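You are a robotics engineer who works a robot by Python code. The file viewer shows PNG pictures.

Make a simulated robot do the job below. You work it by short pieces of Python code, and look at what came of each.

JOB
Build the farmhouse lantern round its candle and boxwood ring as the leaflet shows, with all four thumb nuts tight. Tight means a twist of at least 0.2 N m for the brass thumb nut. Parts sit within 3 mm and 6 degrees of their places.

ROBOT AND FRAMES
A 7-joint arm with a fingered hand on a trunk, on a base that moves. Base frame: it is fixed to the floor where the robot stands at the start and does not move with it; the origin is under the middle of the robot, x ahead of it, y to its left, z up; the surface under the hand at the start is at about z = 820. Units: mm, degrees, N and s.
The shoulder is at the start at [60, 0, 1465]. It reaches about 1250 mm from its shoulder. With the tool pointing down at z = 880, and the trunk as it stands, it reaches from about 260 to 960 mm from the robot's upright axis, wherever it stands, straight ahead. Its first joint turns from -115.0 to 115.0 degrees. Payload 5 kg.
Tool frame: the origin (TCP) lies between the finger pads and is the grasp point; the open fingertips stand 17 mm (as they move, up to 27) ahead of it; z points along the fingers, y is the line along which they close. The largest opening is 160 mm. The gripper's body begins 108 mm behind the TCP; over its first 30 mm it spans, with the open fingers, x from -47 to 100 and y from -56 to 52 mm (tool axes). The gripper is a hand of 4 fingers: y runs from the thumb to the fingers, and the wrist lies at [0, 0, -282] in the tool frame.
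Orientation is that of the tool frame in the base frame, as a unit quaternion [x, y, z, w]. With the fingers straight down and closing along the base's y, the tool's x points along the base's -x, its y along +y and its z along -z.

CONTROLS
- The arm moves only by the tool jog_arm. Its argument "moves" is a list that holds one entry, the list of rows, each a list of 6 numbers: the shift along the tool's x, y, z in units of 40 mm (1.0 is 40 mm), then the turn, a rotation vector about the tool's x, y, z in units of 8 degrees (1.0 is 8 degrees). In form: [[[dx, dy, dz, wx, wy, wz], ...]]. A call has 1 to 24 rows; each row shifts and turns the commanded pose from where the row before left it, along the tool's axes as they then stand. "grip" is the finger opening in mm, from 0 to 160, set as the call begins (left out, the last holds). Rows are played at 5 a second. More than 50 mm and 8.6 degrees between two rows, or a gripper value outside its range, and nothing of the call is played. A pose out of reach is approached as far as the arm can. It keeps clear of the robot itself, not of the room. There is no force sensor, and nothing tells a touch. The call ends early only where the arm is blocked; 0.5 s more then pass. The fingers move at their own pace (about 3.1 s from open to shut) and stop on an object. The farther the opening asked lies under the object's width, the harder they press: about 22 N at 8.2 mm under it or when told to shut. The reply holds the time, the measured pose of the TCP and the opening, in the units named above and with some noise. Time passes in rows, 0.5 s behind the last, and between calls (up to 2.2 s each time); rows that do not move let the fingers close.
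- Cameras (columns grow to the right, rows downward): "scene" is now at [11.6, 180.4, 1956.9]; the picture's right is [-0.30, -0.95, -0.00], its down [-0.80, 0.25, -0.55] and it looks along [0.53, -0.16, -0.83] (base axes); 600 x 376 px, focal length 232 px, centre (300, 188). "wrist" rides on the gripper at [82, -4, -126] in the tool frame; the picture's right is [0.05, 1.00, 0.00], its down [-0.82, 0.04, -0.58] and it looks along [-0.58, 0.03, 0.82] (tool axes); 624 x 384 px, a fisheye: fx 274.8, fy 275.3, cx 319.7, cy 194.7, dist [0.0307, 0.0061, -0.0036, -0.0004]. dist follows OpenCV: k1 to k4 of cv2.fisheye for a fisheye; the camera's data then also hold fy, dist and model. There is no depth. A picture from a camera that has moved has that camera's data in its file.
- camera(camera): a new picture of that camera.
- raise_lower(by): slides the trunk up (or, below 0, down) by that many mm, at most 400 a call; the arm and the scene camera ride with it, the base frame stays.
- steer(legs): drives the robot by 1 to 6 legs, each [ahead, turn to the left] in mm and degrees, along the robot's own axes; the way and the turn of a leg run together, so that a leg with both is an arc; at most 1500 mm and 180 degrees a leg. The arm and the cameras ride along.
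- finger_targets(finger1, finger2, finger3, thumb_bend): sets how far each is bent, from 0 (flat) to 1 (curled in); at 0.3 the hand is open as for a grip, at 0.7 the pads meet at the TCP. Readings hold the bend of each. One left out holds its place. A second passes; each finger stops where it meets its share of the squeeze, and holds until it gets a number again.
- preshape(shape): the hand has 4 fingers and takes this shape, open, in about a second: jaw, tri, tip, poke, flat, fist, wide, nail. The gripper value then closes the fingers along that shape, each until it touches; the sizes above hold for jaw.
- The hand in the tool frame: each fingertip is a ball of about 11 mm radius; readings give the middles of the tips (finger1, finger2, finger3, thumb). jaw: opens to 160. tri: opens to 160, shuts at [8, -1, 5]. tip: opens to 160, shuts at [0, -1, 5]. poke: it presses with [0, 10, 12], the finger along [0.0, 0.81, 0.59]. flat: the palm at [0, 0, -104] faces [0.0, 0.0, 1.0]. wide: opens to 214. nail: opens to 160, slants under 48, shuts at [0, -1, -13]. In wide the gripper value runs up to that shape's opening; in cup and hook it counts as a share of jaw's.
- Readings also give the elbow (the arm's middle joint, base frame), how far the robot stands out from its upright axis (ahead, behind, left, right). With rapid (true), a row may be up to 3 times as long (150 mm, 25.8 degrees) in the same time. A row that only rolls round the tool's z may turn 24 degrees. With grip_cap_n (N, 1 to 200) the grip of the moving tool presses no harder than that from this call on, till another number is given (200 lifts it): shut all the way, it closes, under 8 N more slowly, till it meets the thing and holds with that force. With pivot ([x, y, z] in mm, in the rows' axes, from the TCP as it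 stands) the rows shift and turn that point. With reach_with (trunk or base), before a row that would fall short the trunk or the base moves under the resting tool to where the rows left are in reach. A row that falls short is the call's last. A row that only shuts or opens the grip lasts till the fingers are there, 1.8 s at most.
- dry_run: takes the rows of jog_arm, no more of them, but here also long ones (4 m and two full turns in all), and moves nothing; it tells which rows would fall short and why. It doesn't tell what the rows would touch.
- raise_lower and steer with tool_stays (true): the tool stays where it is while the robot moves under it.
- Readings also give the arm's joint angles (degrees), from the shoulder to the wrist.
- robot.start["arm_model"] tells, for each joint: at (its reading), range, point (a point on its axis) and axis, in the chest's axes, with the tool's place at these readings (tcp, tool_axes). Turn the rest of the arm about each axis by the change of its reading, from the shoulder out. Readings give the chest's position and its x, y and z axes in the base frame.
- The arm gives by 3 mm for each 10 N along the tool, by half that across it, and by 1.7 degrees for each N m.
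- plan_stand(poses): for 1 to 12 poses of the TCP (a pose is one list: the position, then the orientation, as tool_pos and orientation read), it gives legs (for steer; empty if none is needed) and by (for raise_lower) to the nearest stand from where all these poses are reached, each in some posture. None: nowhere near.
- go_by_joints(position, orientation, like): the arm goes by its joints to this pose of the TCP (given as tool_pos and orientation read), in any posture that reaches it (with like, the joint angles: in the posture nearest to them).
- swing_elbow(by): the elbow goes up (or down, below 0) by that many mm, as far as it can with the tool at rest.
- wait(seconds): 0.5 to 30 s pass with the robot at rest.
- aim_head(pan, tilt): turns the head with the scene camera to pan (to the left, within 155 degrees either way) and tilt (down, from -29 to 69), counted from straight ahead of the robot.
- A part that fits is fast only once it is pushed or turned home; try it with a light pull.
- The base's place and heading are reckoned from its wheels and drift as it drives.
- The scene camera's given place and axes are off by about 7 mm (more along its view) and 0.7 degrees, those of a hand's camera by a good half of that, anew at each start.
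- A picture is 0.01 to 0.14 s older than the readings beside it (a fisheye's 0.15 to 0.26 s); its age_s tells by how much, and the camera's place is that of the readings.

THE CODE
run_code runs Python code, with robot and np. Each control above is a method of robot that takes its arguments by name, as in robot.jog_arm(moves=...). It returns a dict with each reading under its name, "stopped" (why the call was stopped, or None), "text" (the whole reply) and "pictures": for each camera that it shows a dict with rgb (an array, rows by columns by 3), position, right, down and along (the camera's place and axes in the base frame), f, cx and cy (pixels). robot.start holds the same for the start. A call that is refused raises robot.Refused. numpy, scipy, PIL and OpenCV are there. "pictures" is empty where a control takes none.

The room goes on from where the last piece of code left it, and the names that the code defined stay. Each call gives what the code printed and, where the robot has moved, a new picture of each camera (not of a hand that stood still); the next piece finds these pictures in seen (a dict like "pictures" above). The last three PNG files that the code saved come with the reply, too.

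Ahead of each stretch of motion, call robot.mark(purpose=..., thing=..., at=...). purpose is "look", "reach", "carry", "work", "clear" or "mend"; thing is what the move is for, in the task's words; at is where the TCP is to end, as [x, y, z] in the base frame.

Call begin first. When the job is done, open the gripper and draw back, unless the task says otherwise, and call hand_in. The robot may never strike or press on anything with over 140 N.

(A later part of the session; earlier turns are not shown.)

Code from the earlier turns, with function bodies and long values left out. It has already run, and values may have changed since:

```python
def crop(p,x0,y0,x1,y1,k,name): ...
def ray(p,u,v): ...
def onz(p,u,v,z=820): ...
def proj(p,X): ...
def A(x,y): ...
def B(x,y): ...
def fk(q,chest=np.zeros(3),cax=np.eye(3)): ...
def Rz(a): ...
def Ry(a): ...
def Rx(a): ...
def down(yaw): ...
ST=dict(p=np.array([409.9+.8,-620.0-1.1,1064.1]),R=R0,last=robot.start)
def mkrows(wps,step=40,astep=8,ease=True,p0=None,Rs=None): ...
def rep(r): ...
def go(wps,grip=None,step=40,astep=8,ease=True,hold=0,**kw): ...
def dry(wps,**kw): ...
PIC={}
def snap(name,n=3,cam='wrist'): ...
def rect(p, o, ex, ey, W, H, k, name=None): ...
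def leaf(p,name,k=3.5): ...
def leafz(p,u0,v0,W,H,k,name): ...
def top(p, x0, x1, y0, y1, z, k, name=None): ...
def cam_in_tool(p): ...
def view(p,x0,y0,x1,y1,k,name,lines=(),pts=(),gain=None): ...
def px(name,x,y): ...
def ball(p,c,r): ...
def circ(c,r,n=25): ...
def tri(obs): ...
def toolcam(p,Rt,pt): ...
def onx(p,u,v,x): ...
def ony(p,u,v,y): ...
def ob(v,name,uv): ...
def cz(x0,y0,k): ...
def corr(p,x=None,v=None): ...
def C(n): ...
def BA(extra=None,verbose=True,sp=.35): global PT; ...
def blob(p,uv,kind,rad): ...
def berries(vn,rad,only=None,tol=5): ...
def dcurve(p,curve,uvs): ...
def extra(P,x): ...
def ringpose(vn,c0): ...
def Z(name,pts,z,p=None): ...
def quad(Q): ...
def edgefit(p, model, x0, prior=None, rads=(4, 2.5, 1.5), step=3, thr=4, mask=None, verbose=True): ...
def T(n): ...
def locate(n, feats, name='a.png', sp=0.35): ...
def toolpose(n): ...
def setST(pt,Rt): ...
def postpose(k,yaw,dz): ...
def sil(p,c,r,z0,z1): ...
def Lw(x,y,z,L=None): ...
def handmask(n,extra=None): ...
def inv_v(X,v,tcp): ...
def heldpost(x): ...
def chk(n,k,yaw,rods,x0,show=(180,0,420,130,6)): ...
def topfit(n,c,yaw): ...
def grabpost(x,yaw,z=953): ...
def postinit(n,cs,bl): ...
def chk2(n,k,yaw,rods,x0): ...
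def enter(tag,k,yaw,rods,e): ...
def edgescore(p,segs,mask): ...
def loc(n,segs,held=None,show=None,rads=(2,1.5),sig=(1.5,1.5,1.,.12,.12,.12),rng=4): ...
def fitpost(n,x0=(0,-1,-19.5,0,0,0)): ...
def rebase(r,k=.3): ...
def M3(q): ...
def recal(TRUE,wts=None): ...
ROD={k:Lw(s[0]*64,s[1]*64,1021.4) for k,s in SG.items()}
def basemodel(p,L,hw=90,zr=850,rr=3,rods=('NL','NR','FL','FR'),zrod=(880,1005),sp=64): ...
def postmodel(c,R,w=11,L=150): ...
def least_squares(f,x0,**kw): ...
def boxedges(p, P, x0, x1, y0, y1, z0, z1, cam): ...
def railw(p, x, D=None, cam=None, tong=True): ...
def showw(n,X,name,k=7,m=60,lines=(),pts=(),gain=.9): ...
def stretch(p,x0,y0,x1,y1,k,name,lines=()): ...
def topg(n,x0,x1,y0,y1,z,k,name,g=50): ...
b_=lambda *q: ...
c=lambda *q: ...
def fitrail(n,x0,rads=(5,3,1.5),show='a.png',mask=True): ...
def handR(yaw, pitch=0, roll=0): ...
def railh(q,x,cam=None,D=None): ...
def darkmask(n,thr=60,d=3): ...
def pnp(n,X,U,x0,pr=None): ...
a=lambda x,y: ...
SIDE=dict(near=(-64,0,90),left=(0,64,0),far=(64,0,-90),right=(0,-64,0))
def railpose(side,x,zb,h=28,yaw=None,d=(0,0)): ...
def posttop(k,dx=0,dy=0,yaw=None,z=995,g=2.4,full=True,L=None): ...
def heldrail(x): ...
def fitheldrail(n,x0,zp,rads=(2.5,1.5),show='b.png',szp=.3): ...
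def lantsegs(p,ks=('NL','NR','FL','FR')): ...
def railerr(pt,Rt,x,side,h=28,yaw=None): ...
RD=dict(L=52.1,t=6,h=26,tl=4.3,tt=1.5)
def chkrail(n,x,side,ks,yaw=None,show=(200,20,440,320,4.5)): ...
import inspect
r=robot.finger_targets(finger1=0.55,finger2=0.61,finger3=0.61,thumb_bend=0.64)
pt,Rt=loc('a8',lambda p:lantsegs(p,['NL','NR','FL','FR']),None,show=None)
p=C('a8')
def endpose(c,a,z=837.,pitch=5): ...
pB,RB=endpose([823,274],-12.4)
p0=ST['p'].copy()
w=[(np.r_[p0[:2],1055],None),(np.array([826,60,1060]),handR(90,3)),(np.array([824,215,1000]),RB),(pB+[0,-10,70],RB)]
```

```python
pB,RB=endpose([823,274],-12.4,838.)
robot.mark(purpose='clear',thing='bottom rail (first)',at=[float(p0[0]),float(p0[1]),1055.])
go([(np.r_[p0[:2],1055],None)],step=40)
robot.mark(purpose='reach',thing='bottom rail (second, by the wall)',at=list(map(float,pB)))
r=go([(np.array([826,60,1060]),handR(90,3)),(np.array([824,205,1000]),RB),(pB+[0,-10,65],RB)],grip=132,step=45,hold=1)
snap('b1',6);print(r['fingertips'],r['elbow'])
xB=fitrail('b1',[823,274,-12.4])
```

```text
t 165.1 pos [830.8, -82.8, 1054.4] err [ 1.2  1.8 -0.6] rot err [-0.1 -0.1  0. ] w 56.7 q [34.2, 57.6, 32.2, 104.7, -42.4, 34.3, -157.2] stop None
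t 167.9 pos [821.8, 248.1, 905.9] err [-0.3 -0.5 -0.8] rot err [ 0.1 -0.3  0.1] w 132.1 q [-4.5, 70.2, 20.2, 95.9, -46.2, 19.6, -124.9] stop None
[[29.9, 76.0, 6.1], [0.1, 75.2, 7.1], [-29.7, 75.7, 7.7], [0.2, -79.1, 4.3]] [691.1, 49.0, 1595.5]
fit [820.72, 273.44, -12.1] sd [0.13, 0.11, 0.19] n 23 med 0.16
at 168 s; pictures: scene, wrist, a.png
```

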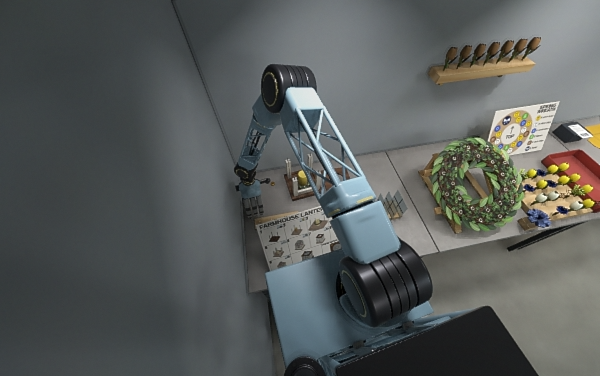

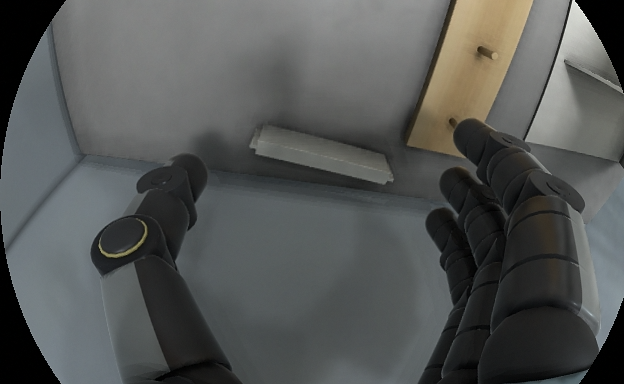

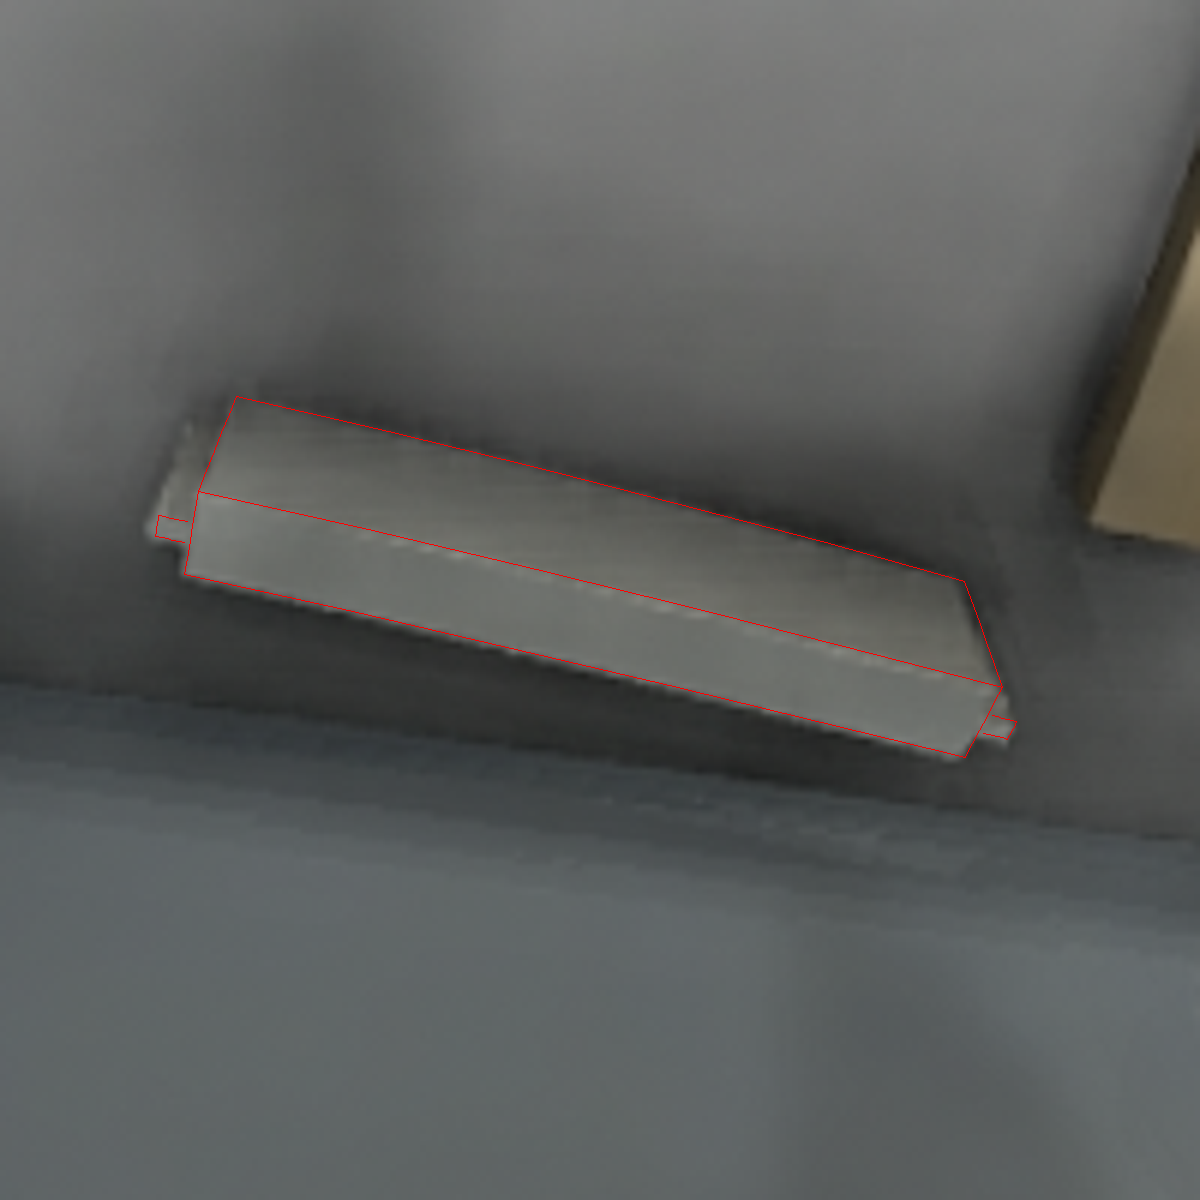

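```python
topg('b1',660,920,150,350,830,4,'a.png',g=20)
print(Z('b1',[(407,146),(432,50),(463,156)],830) if False else '')
p=C('b1')
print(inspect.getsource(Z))
for uv in[(408,146),(430,60),(460,156),(495,56),(480,50),(452,122)]:print(uv,onz(p,uv,830))
for uv in[(82,154),(250,178),(400,196)]:print(uv,onz(p,uv,820))
```

```text
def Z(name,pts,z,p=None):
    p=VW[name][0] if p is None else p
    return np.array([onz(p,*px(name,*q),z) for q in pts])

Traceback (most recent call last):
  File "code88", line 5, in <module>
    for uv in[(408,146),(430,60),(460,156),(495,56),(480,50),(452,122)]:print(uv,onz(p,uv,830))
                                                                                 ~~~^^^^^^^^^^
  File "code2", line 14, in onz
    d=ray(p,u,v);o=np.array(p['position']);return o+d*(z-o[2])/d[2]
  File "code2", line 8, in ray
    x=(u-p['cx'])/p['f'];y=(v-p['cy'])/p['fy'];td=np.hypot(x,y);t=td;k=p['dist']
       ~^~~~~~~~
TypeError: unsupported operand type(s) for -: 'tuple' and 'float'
at 168 s; pictures: a.png
```

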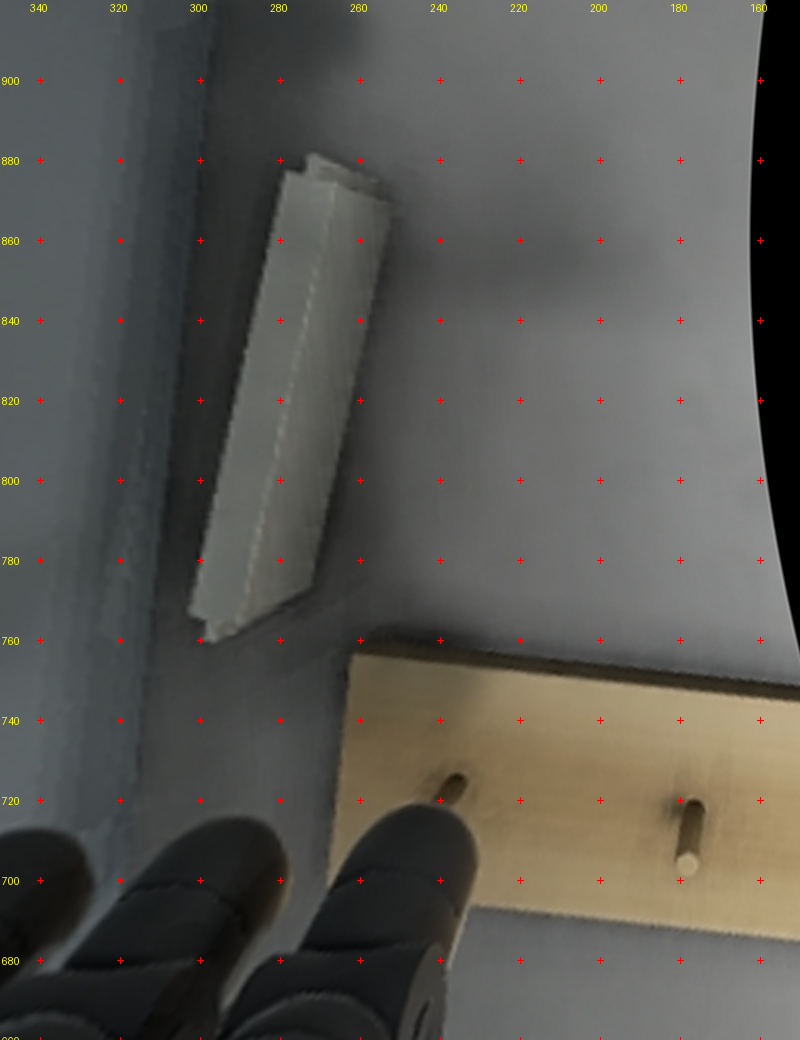

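```python
pt,Rt=toolpose('b1');print(pt,ST['p']);setST(pt,Rt)
pB,RB=endpose(xB[:2],xB[2],838.)
robot.mark(purpose='reach',thing='bottom rail (second, by the wall)',at=list(map(float,pB)))
r=robot.finger_targets(finger1=0.62,finger2=0.57,finger3=0.385,thumb_bend=0.385);print(r['fingertips'])
r=go([(pB+[0,0,28],RB),(pB,RB)],step=25,hold=1)
snap('b2',6);x2=fitrail('b2',xB,rads=(3,1.5))
pt,Rt=toolpose('b2');ft=np.array(r['fingertips'])
u=Rz(x2[2]).inv()
print([u.apply(pt+Rt.apply(f)-np.r_[x2[:2],820]) for f in ft])
```

```text
[822.4 248.  905.3] [822.1 248.6 906.7]
[[30.8, 35.5, 8.1], [-0.5, 43.6, 7.8], [-29.6, 75.1, 7.7], [-0.3, -77.2, 4.1]]
t 170.3 pos [819.0, 258.8, 844.2] err [-0.9  0.7  2.5] rot err [ 0.   0.1 -0.2] w 96.1 q [-6.8, 76.7, 18.6, 90.7, -47.2, 18.0, -123.9] stop None
fit [820.68, 273.4, -11.8] sd [0.21, 0.11, 0.14] n 17 med 0.11
[array([-19.8, -48.2,  15.2]), array([-37.4, -21.3,  18.4]), array([-79.3,  -0.7,  19.2]), array([78.1,  3.9, 19.8])]
at 170 s; pictures: scene, wrist, a.png
```

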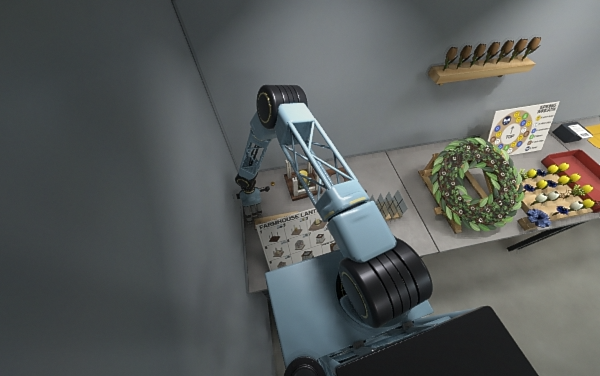

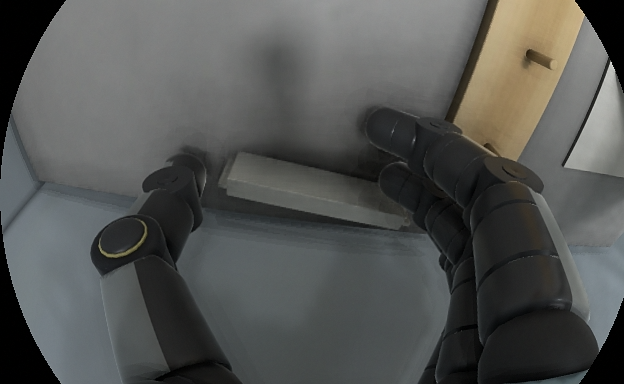

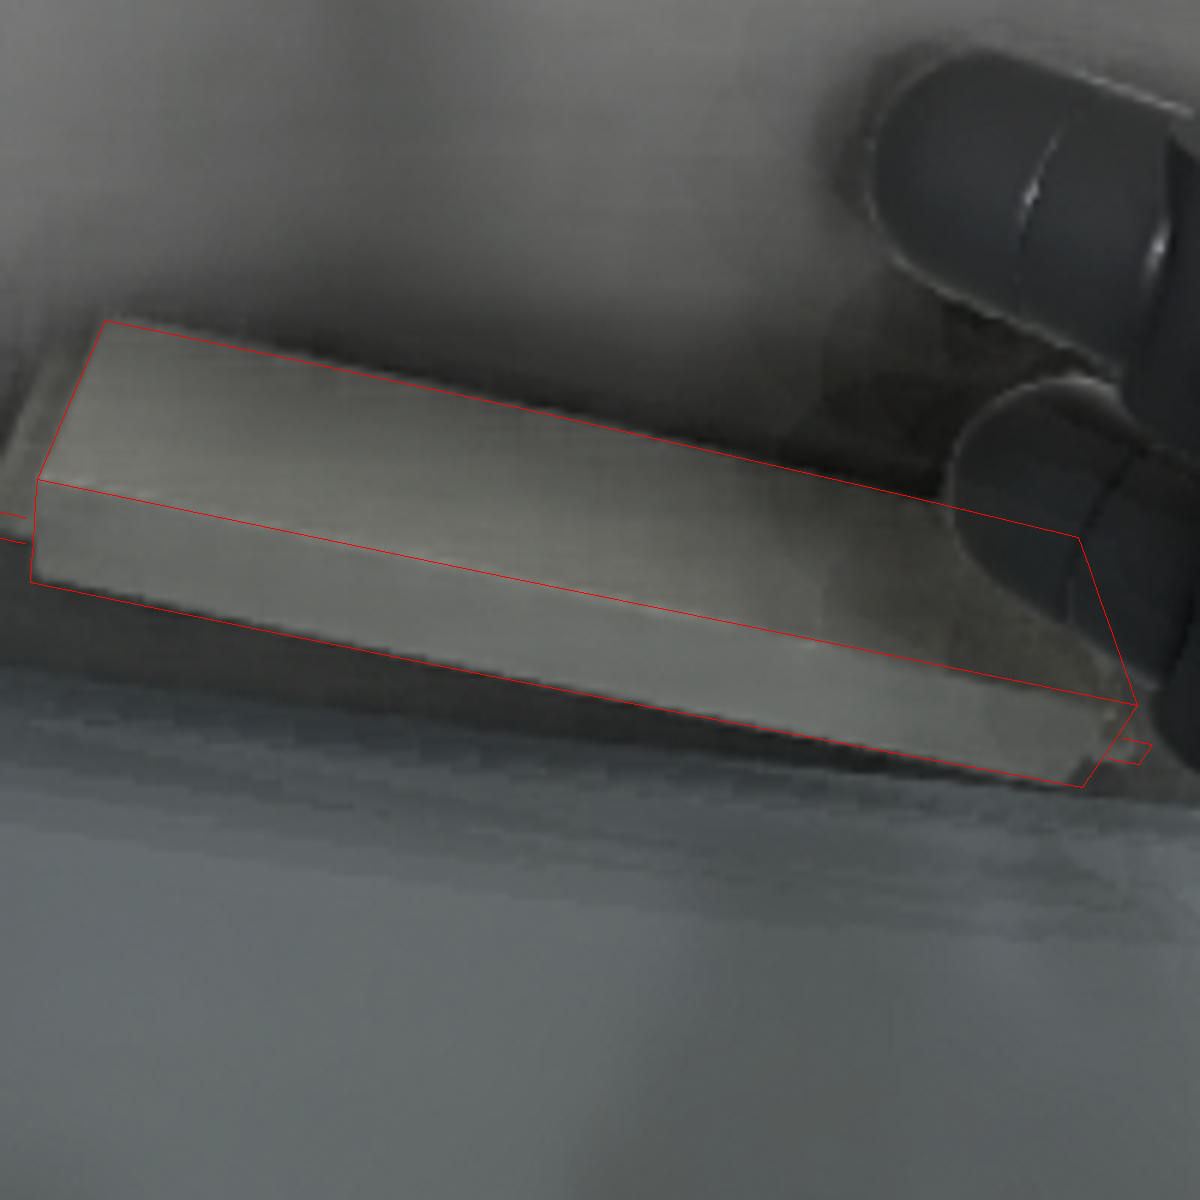

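```python
setST(pt,Rt)
r=robot.finger_targets(finger3=0.485,thumb_bend=0.485);print(r['fingertips'],r['bend'])
snap('b3',6);x3=fitrail('b3',x2,rads=(3,1.5))
pt,Rt=toolpose('b3');ft=np.array(r['fingertips'])
u=Rz(x3[2]).inv()
print([u.apply(pt+Rt.apply(f)-np.r_[x3[:2],820]) for f in ft])
```

```text
[[29.7, 27.2, 6.1], [-0.5, 38.6, 5.7], [-29.5, 71.7, 6.2], [0.5, -56.4, 3.3]] [0.62, 0.56, 0.4, 0.5]
Traceback (most recent call last):
  File "code73", line 4, in fitrail
    x,L=edgefit(p,lambda x:railw(p,x,cam=cam),x0,rads=rads,mask=handmask(n) if mask else None,step=2,thr=6)
        ~~~~~~~^^^^^^^^^^^^^^^^^^^^^^^^^^^^^^^^^^^^^^^^^^^^^^^^^^^^^^^^^^^^^^^^^^^^^^^^^^^^^^^^^^^^^^^^^^^^
  File "code37", line 28, in edgefit
    rr=least_squares(f,x,loss='soft_l1',f_scale=1);x=rr.x
  File "code67", line 6, in least_squares
    return _ls(f,x0,**kw)
  File "code37", line 25, in f
    sg=model(x);A_=np.array([q[0] for q in sg])[I];B_=np.array([q[1] for q in sg])[I]
                   ~~~~~~~~~~~~~~~~~~~~~~~~~~~~^^^
IndexError: arrays used as indices must be of integer (or boolean) type
at 172 s; pictures: scene, wrist
```

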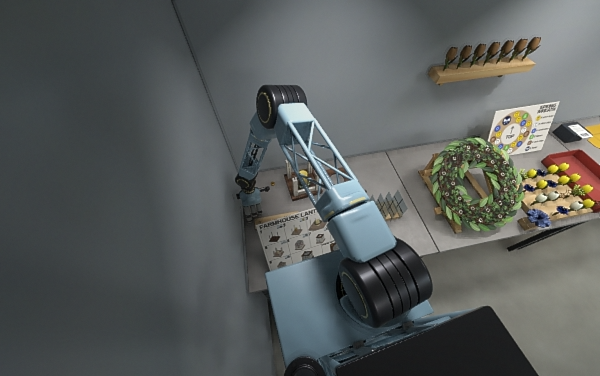

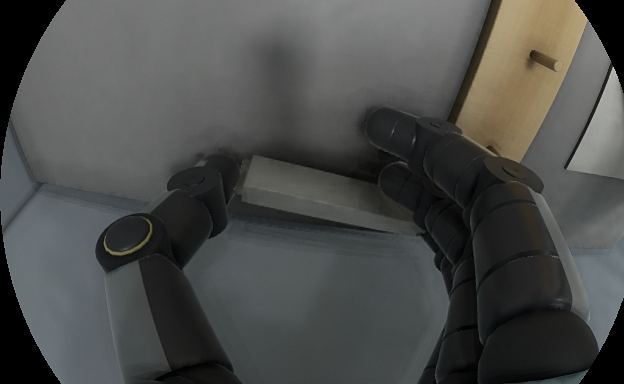

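```python
view(C('b3'),170,110,480,270,4,'a.png',gain=.65)
r=robot.camera(camera='wrist');print(r.get('fingertips'),r.get('bend'))
x3=fitrail('b3',[811,275.5,-11.8],rads=(4,3,1.5),mask=False,show='b.png')
```

```text
None None
fit [812.64, 278.17, -12.74] sd [0.06, 0.04, 0.07] n 144 med 0.16
at 172 s; pictures: a.png, b.png
```

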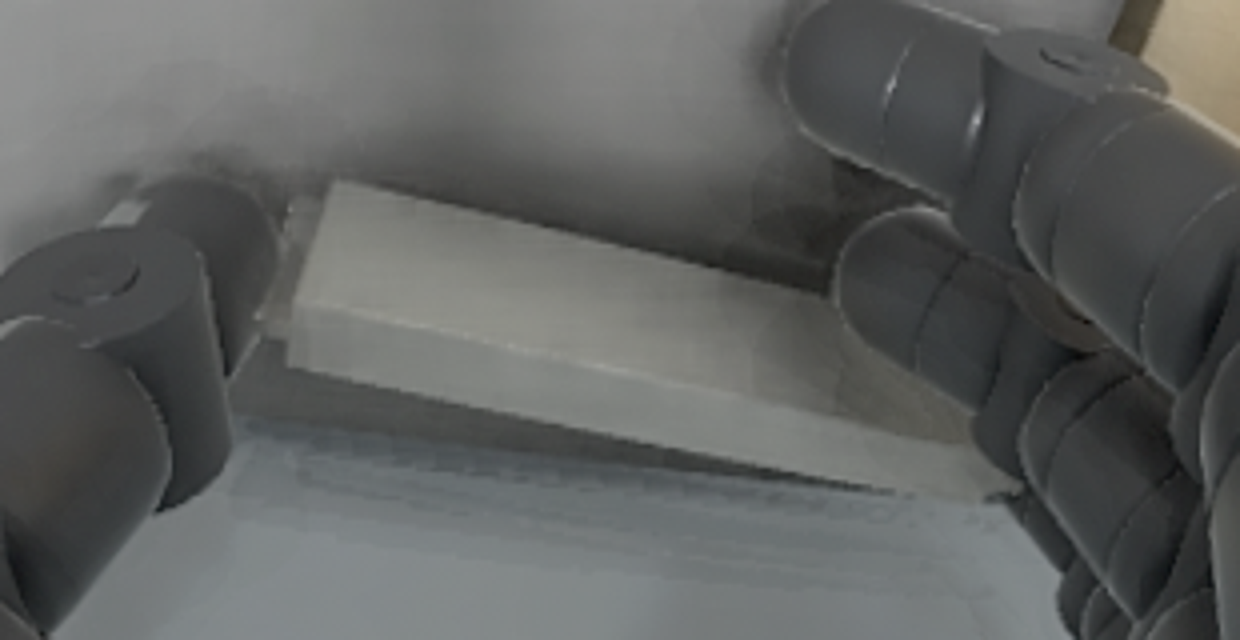

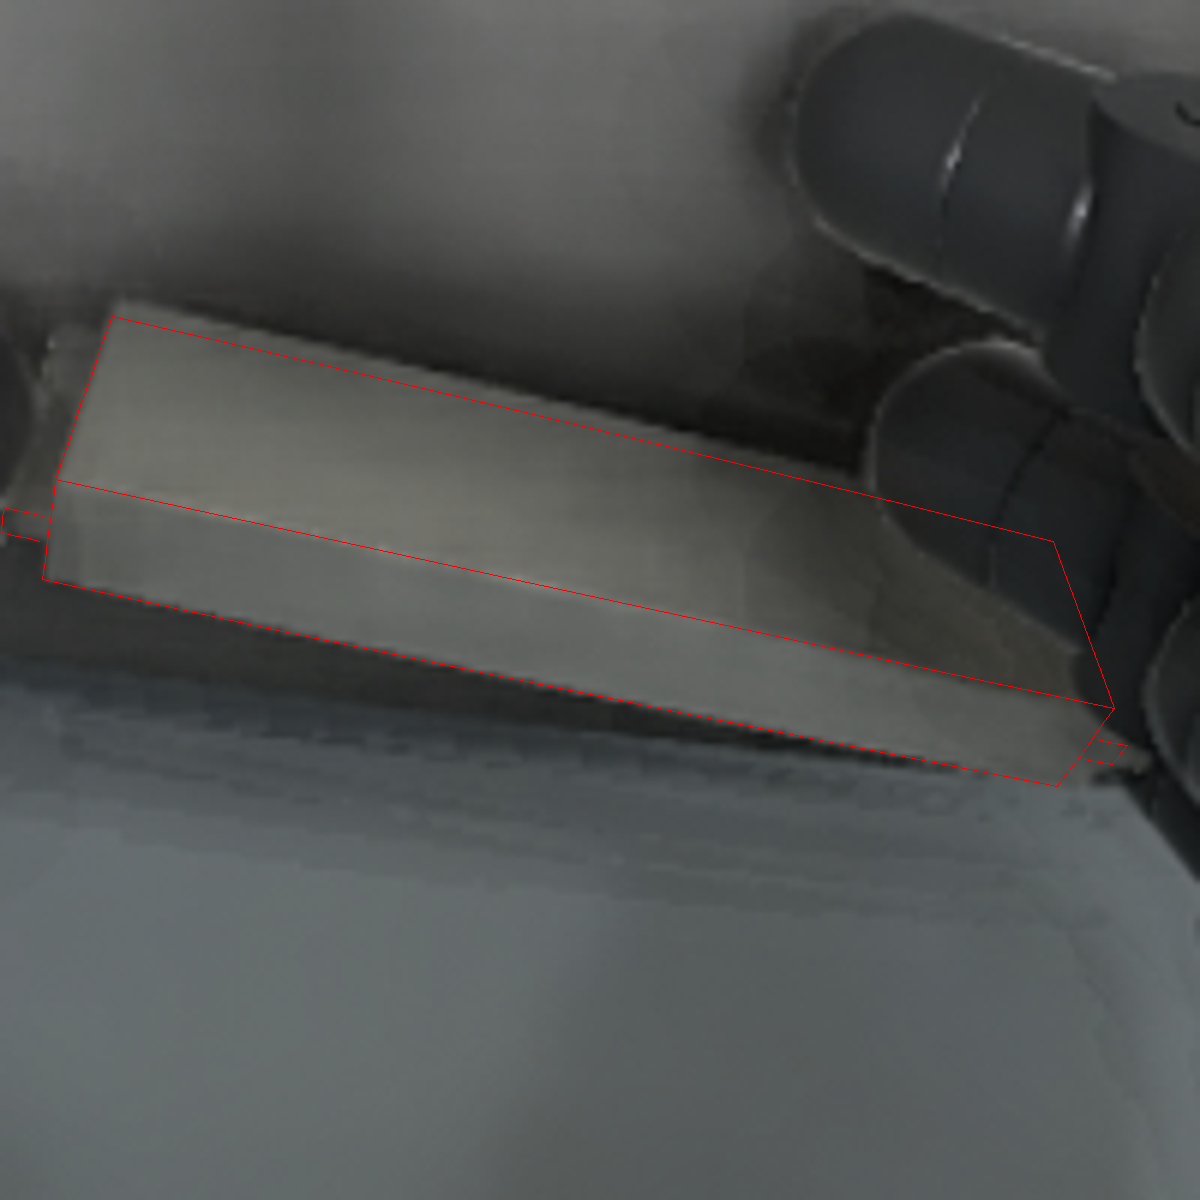

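```python
p0=ST['p'].copy();p1=p0+[48,-82,-0.5]
robot.mark(purpose='carry',thing='bottom rail (second), away from the wall',at=list(map(float,p1)))
r=go([(p0+[4,-3,13],None),(p0+[30,-25,17],None),(p1+[0,4,14],None)],step=20,hold=0)
snap('b4',3);print(r['fingertips']);view(C('b4'),170,110,480,270,4,'a.png',gain=.65)
```

```text
t 173.7 pos [867.4, 181.8, 857.8] err [1.1 0.2 0.4] rot err [-0.2 -0.1 -0.1] w 72.3 q [3.1, 77.1, 22.4, 88.0, -47.9, 22.8, -132.9] stop None
[[29.7, 27.2, 6.1], [-0.5, 38.6, 5.7], [-30.5, 73.1, 6.0], [-0.6, -54.9, 2.9]]
at 174 s; pictures: scene, wrist, a.png
```

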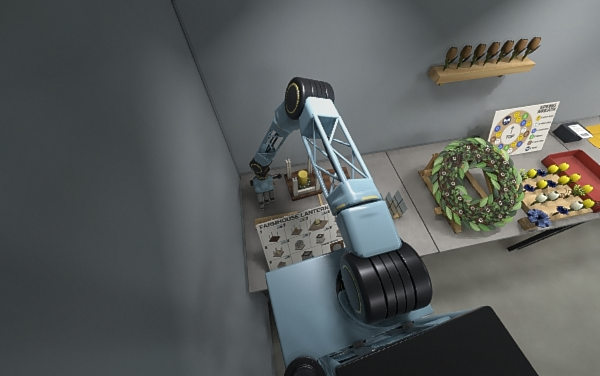

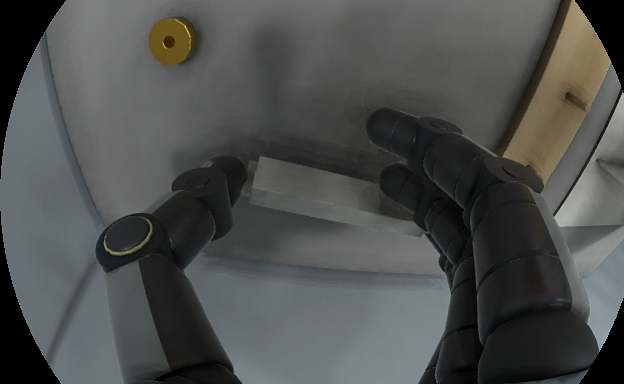

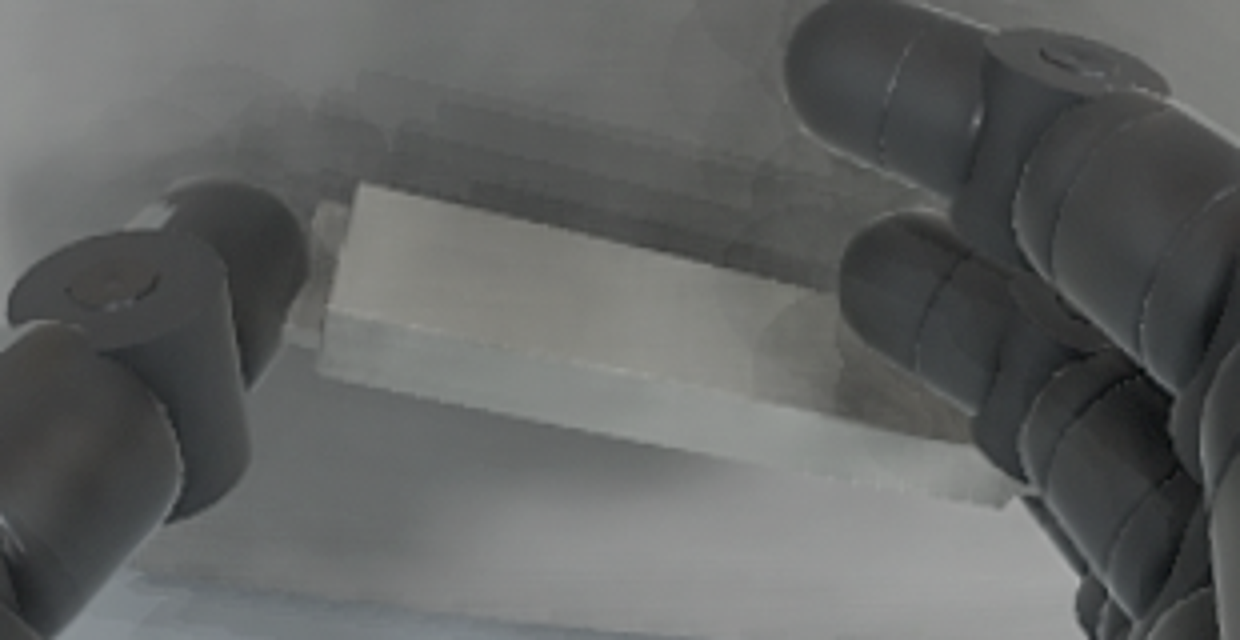

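```python
def rail6(p,x,cam):
    R=Rz(x[3])*Ry(x[4])*Rx(x[5]);c=x[:3];P=lambda a,b_,z:c+R.apply([a,b_,z-13]);D=RD
    S=boxedges(p,P,-D['L'],D['L'],-D['t'],D['t'],0,D['h'],cam)
    for s in(-1,1):
        e=s*(D['L']+D['tl']);S+=[(P(e,-D['tt'],D['h']),P(e,D['tt'],D['h']))]+[(P(s*(D['L']+.7),y,D['h']),P(e,y,D['h'])) for y in(-D['tt'],D['tt'])]
    return S
p=C('b4');x0=np.array([858,197,847,-12.7,0,-8.]);cam=Rz(x0[3]).inv().apply(p['position']-x0[:3])
x6,L=edgefit(p,lambda x:rail6(p,x,cam),x0,rads=(5,3,1.5),mask=darkmask('b4',50),step=2,thr=5,prior=lambda x:(x-x0)/np.array([5,5,.5,5,1,20]))
view(p,170,110,480,270,4,'a.png',gain=.65,lines=L)
```

```text
fit [855.56, 195.46, 848.9, -12.42, -0.33, -2.67] sd [0.13, 0.55, 0.54, 0.51, 0.54, 0.54] n 99 med 0.11
at 174 s; pictures: a.png
```

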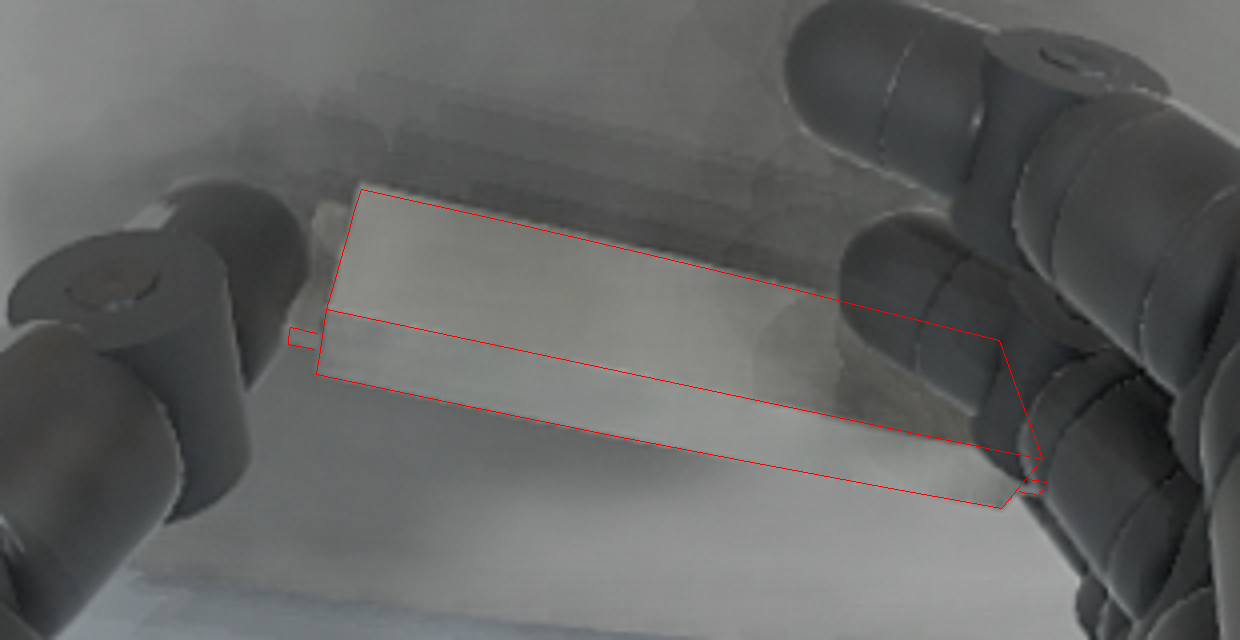

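```python
p0=ST['p'].copy()
r=go([(p0+[0,0,-15],None)],step=8,hold=0)
robot.mark(purpose='reach',thing='bottom rail (second), across its middle',at=[856.,195.,842.])
r=robot.finger_targets(finger3=0.35,thumb_bend=0.43);print(r['fingertips'])
snap('b5',3);x5=fitrail('b5',[855.6,196,-12.4],mask=False)
```

```text
t 174.5 pos [867.1, 181.7, 842.0] err [ 0.8  0.1 -0.4] rot err [-0.2 -0.1 -0.1] w 72.2 q [2.7, 78.7, 22.1, 86.7, -48.2, 22.5, -132.9] stop None
[[29.7, 27.2, 6.1], [-0.5, 38.6, 5.7], [-30.1, 78.9, 5.7], [-0.5, -71.0, 2.3]]
fit [857.73, 195.99, -13.31] sd [0.07, 0.04, 0.08] n 209 med 0.43
at 175 s; pictures: scene, wrist, a.png
```

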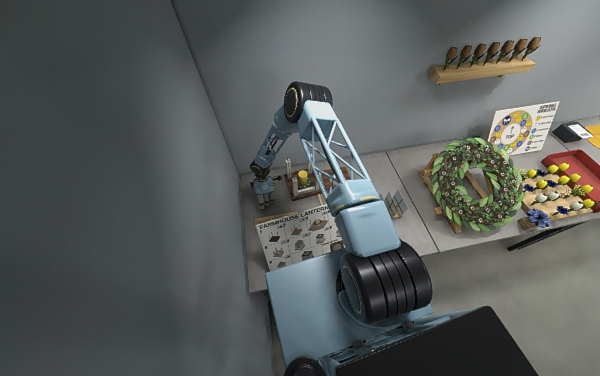

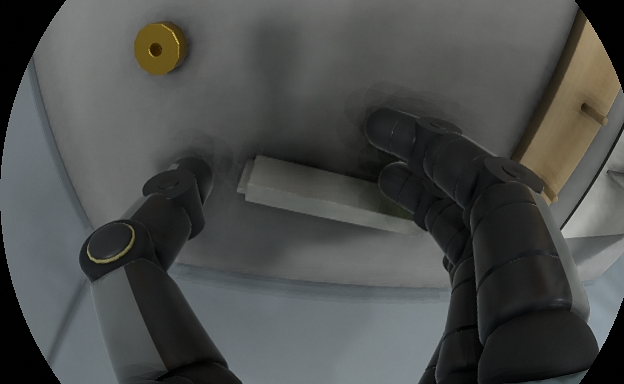

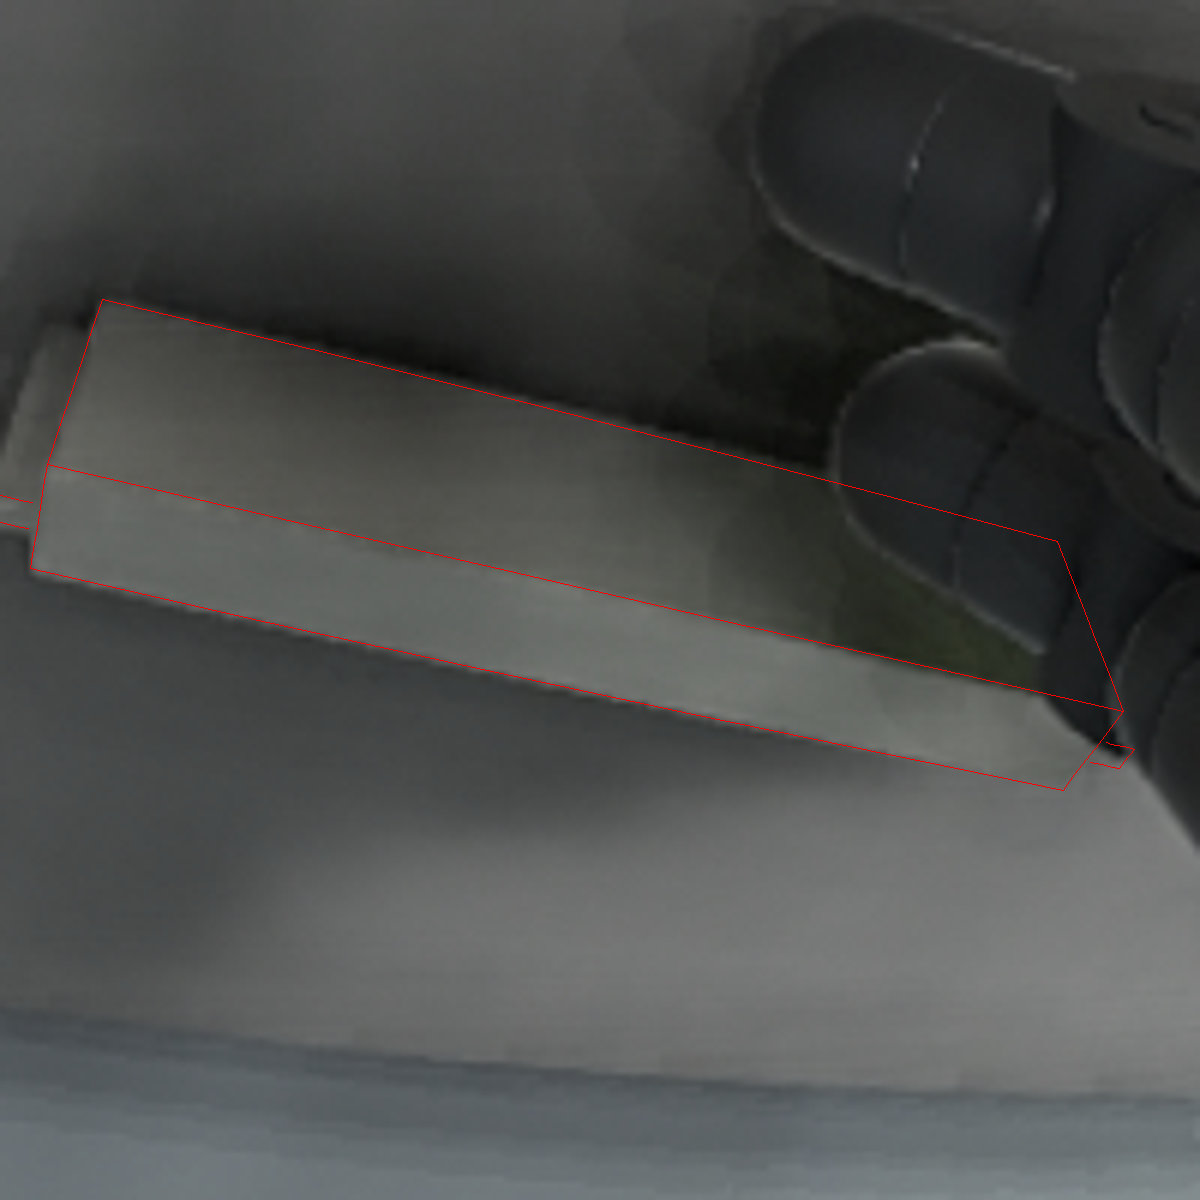

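```python
pt,Rt=toolpose('b5');setST(pt,Rt);p0=pt.copy()
go([(p0+[0,0,36],None)],step=25)
c=x5[:2];Rg=down(x5[2])
r=go([(np.r_[(c+p0[:2])/2,888],down(40)),(np.r_[c,876],Rg)],grip=40,step=30,astep=14,hold=1,rapid=True)
snap('b6',6);x6=fitrail('b6',x5);print(r['fingertips'],r['shape'])
```

```text
t 176.3 pos [867.6, 182.3, 877.3] err [ 1.1  1.3 -0. ] rot err [-0.1  0.  -0.2] w 83.7 q [3.5, 75.2, 23.1, 89.5, -47.7, 23.6, -132.8] stop None
t 178.8 pos [858.7, 197.2, 877.6] err [1.  1.2 1.6] rot err [ 0.   0.3 -0.2] w 40.6 q [-15.7, 71.7, 1.7, 89.2, -4.6, 19.4, -55.9] stop None
fit [859.31, 196.46, -13.28] sd [0.07, 0.04, 0.05] n 113 med 0.27
[[30.2, 31.8, 5.8], [0.4, 30.2, 6.2], [-30.0, 31.1, 6.5], [-0.4, -33.3, 4.8]] jaw
at 179 s; pictures: scene, wrist, a.png
```

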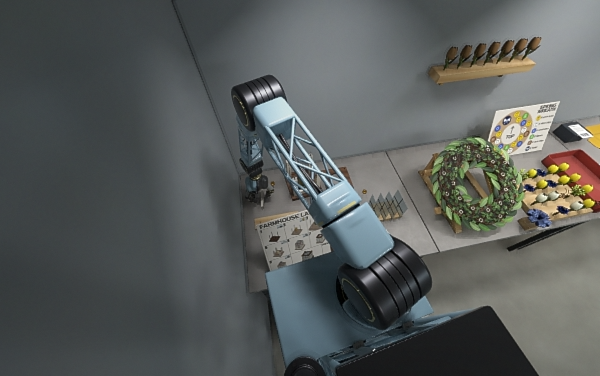

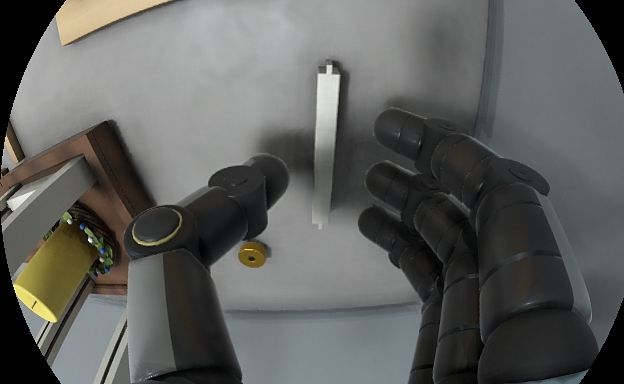

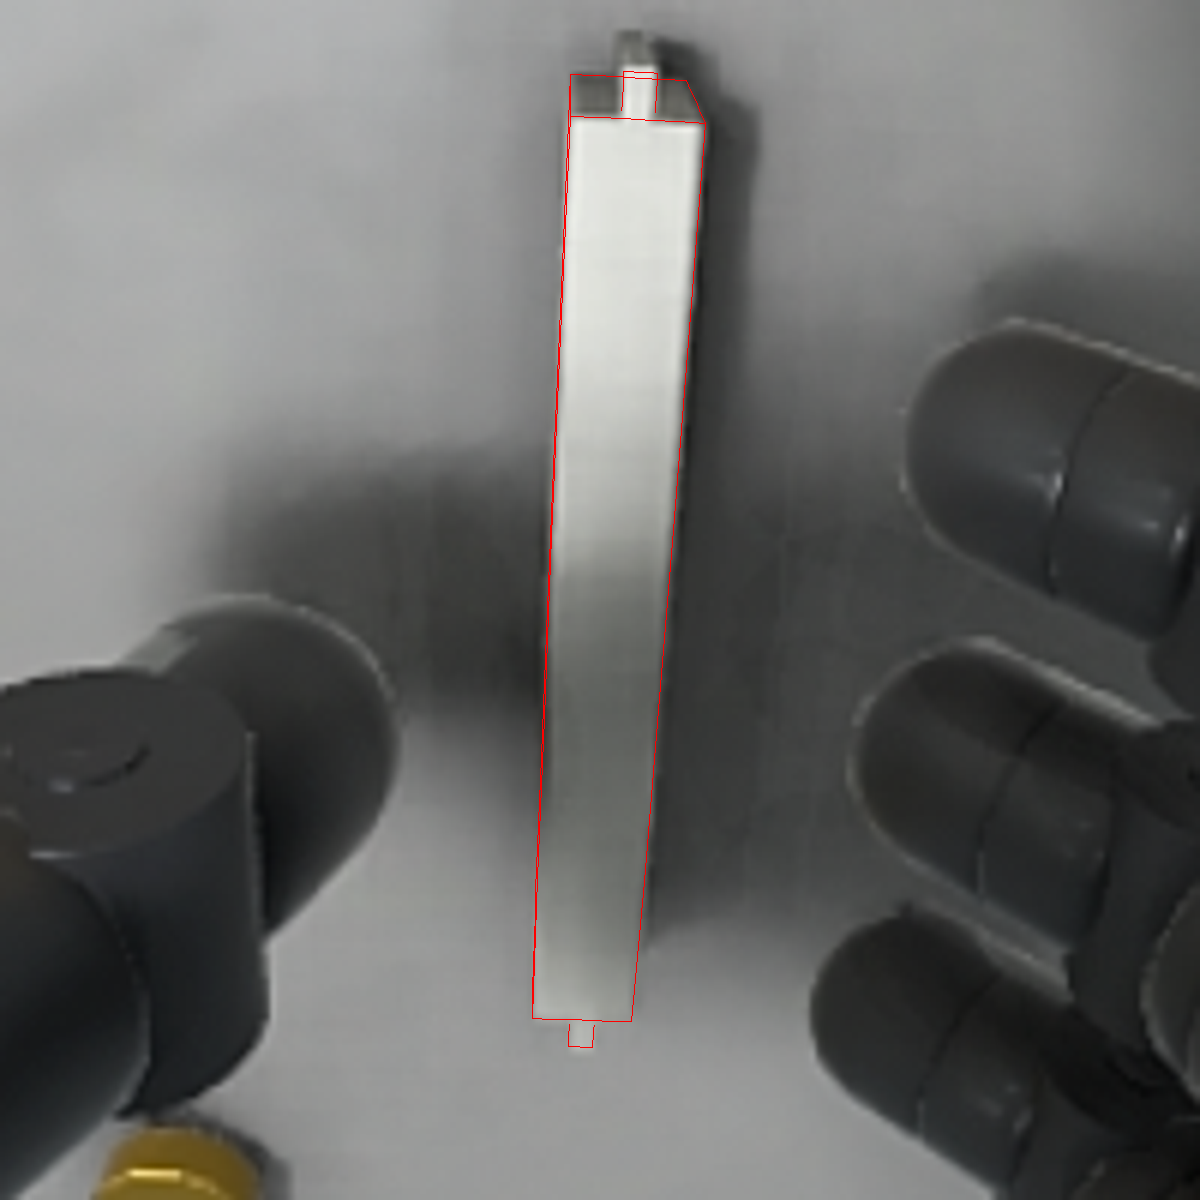

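```python
print(r['elbow']);pt,Rt=toolpose('b6');setST(pt,Rt)
Rg=down(x6[2]);pg=np.r_[x6[:2],841.5]
robot.mark(purpose='reach',thing='bottom rail (second)',at=list(map(float,pg)))
go([(pg,Rg)],step=20)
r=go([],grip=1,hold=8) if False else robot.jog_arm(moves=[[[0.]*6]*8],grip=1)
rep(r);print(r['fingertips'])
snap('b7',6);pt,Rt=toolpose('b7');print(pt)
zp=pt[2]-846
xb=fitheldrail('b7',[0,0,zp,0,0,0],zp,rads=(4,2.5,1.5),szp=.6)
```

```text
[677.3, 132.7, 1580.6]
t 179.7 pos [859.6, 194.6, 840.1] err [ 0.3 -1.9 -1.4] rot err [-0.2 -0.1 -0.2] w 40.6 q [-15.8, 75.6, 1.4, 86.4, -5.0, 18.1, -55.7] stop None
t 182.7 pos [859.4, 194.6, 840.3] err [ 0.1 -1.9 -1.2] rot err [-0.2 -0.1 -0. ] w 9.5 q [-15.8, 75.6, 1.4, 86.5, -5.0, 18.0, -55.7] stop None
[[30.3, 12.5, 6.1], [0.2, 13.6, 5.9], [-29.4, 12.2, 5.8], [0.0, -17.1, 3.7]]
[861.3 194.3 841.3]
fit [0.37, -0.42, -4.72, -2.14, 1.06, 1.32] sd [0.09, 0.03, 0.23, 0.1, 0.28, 0.04] n 151 med 0.13
at 183 s; pictures: scene, wrist, b.png
```

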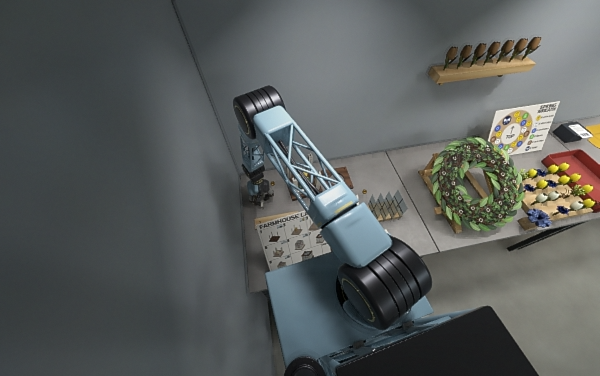

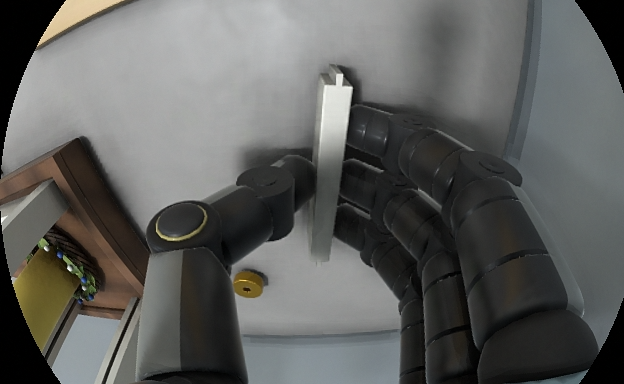

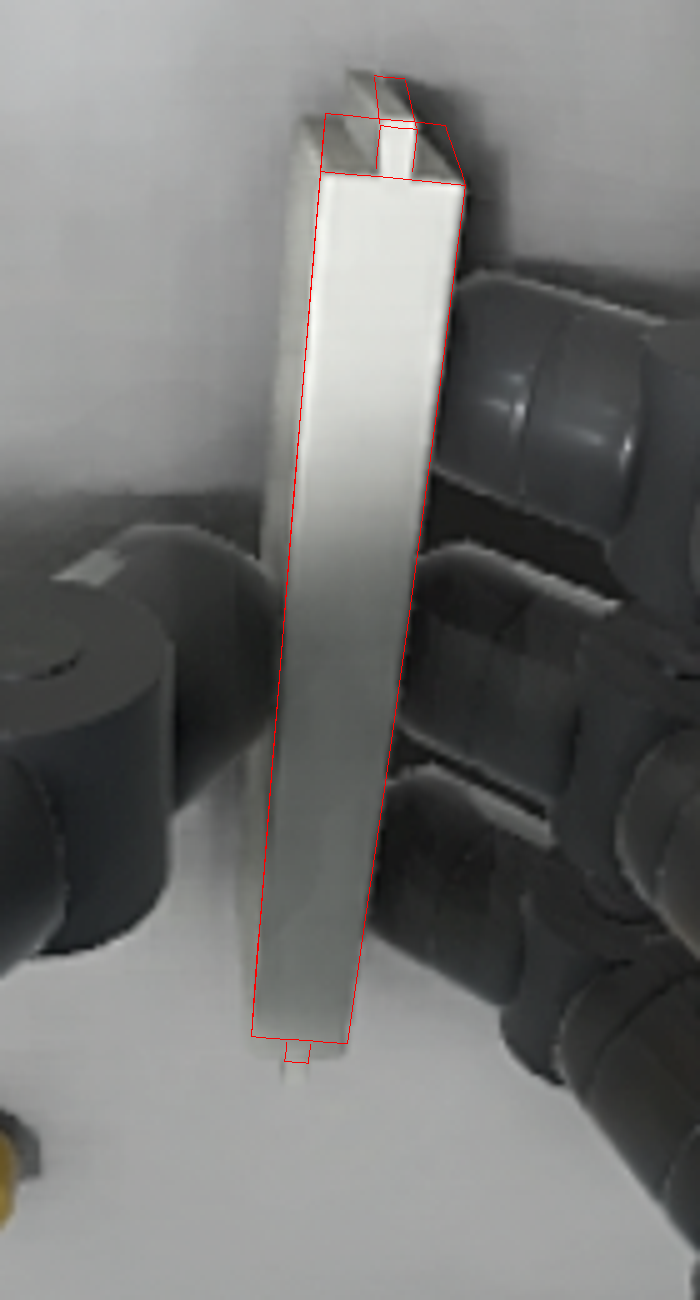

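```python
xb=fitheldrail('b7',[0.3,-0.4,zp,5,0,1.3],zp,rads=(3,2.5,1.5),szp=.6)
setST(pt,Rt)
ph,Rh=railpose('left',xb,1004,26);print(ph)
robot.mark(purpose='carry',thing='bottom rail (second) to the left side',at=list(map(float,ph)))
r=go([(pt+[0,0,25],None),(np.array([865,170,990]),None),(np.array([880,100,1058]),Rh),(ph+[0,12,34],Rh),(ph+[0,0,24],Rh),(ph,Rh)],step=40,hold=2)
snap('b8',8)
xb=fitheldrail('b8',xb,zp,szp=.5)
E=chkrail('b8',xb,'left',['NL','NR','FL','FR'])
```

```text
fit [1.0, -0.6, -7.41, 4.11, 0.41, 1.52] sd [0.09, 0.03, 0.34, 0.12, 0.24, 0.04] n 150 med 0.25
[ 890.6   12.1 1022.7]
t 185.7 pos [887.2, 12.8, 1024.1] err [-3.4  0.7  1.4] rot err [0.2 0.2 0. ] w 9.7 q [9.2, 57.5, 11.4, 98.0, -12.3, 25.6, -83.4] stop None
fit [0.25, -0.84, -5.57, 4.45, 0.13, 0.91] sd [0.09, 0.03, 0.34, 0.11, 0.22, 0.04] n 185 med 0.26
fit [1.08, 0.36, -0.89, -0.17, 0.15, 0.2] sd [0.08, 0.07, 0.11, 0.04, 0.03, 0.03] n 211 med 0.17
ends (along, across, depth): near [ 1.2 -0.1 -7.9] far [ 1.2  1.4 -8. ] rot [ 0.3 -0.1 -0.8]
at 186 s; pictures: scene, wrist, b.png, a.png
```

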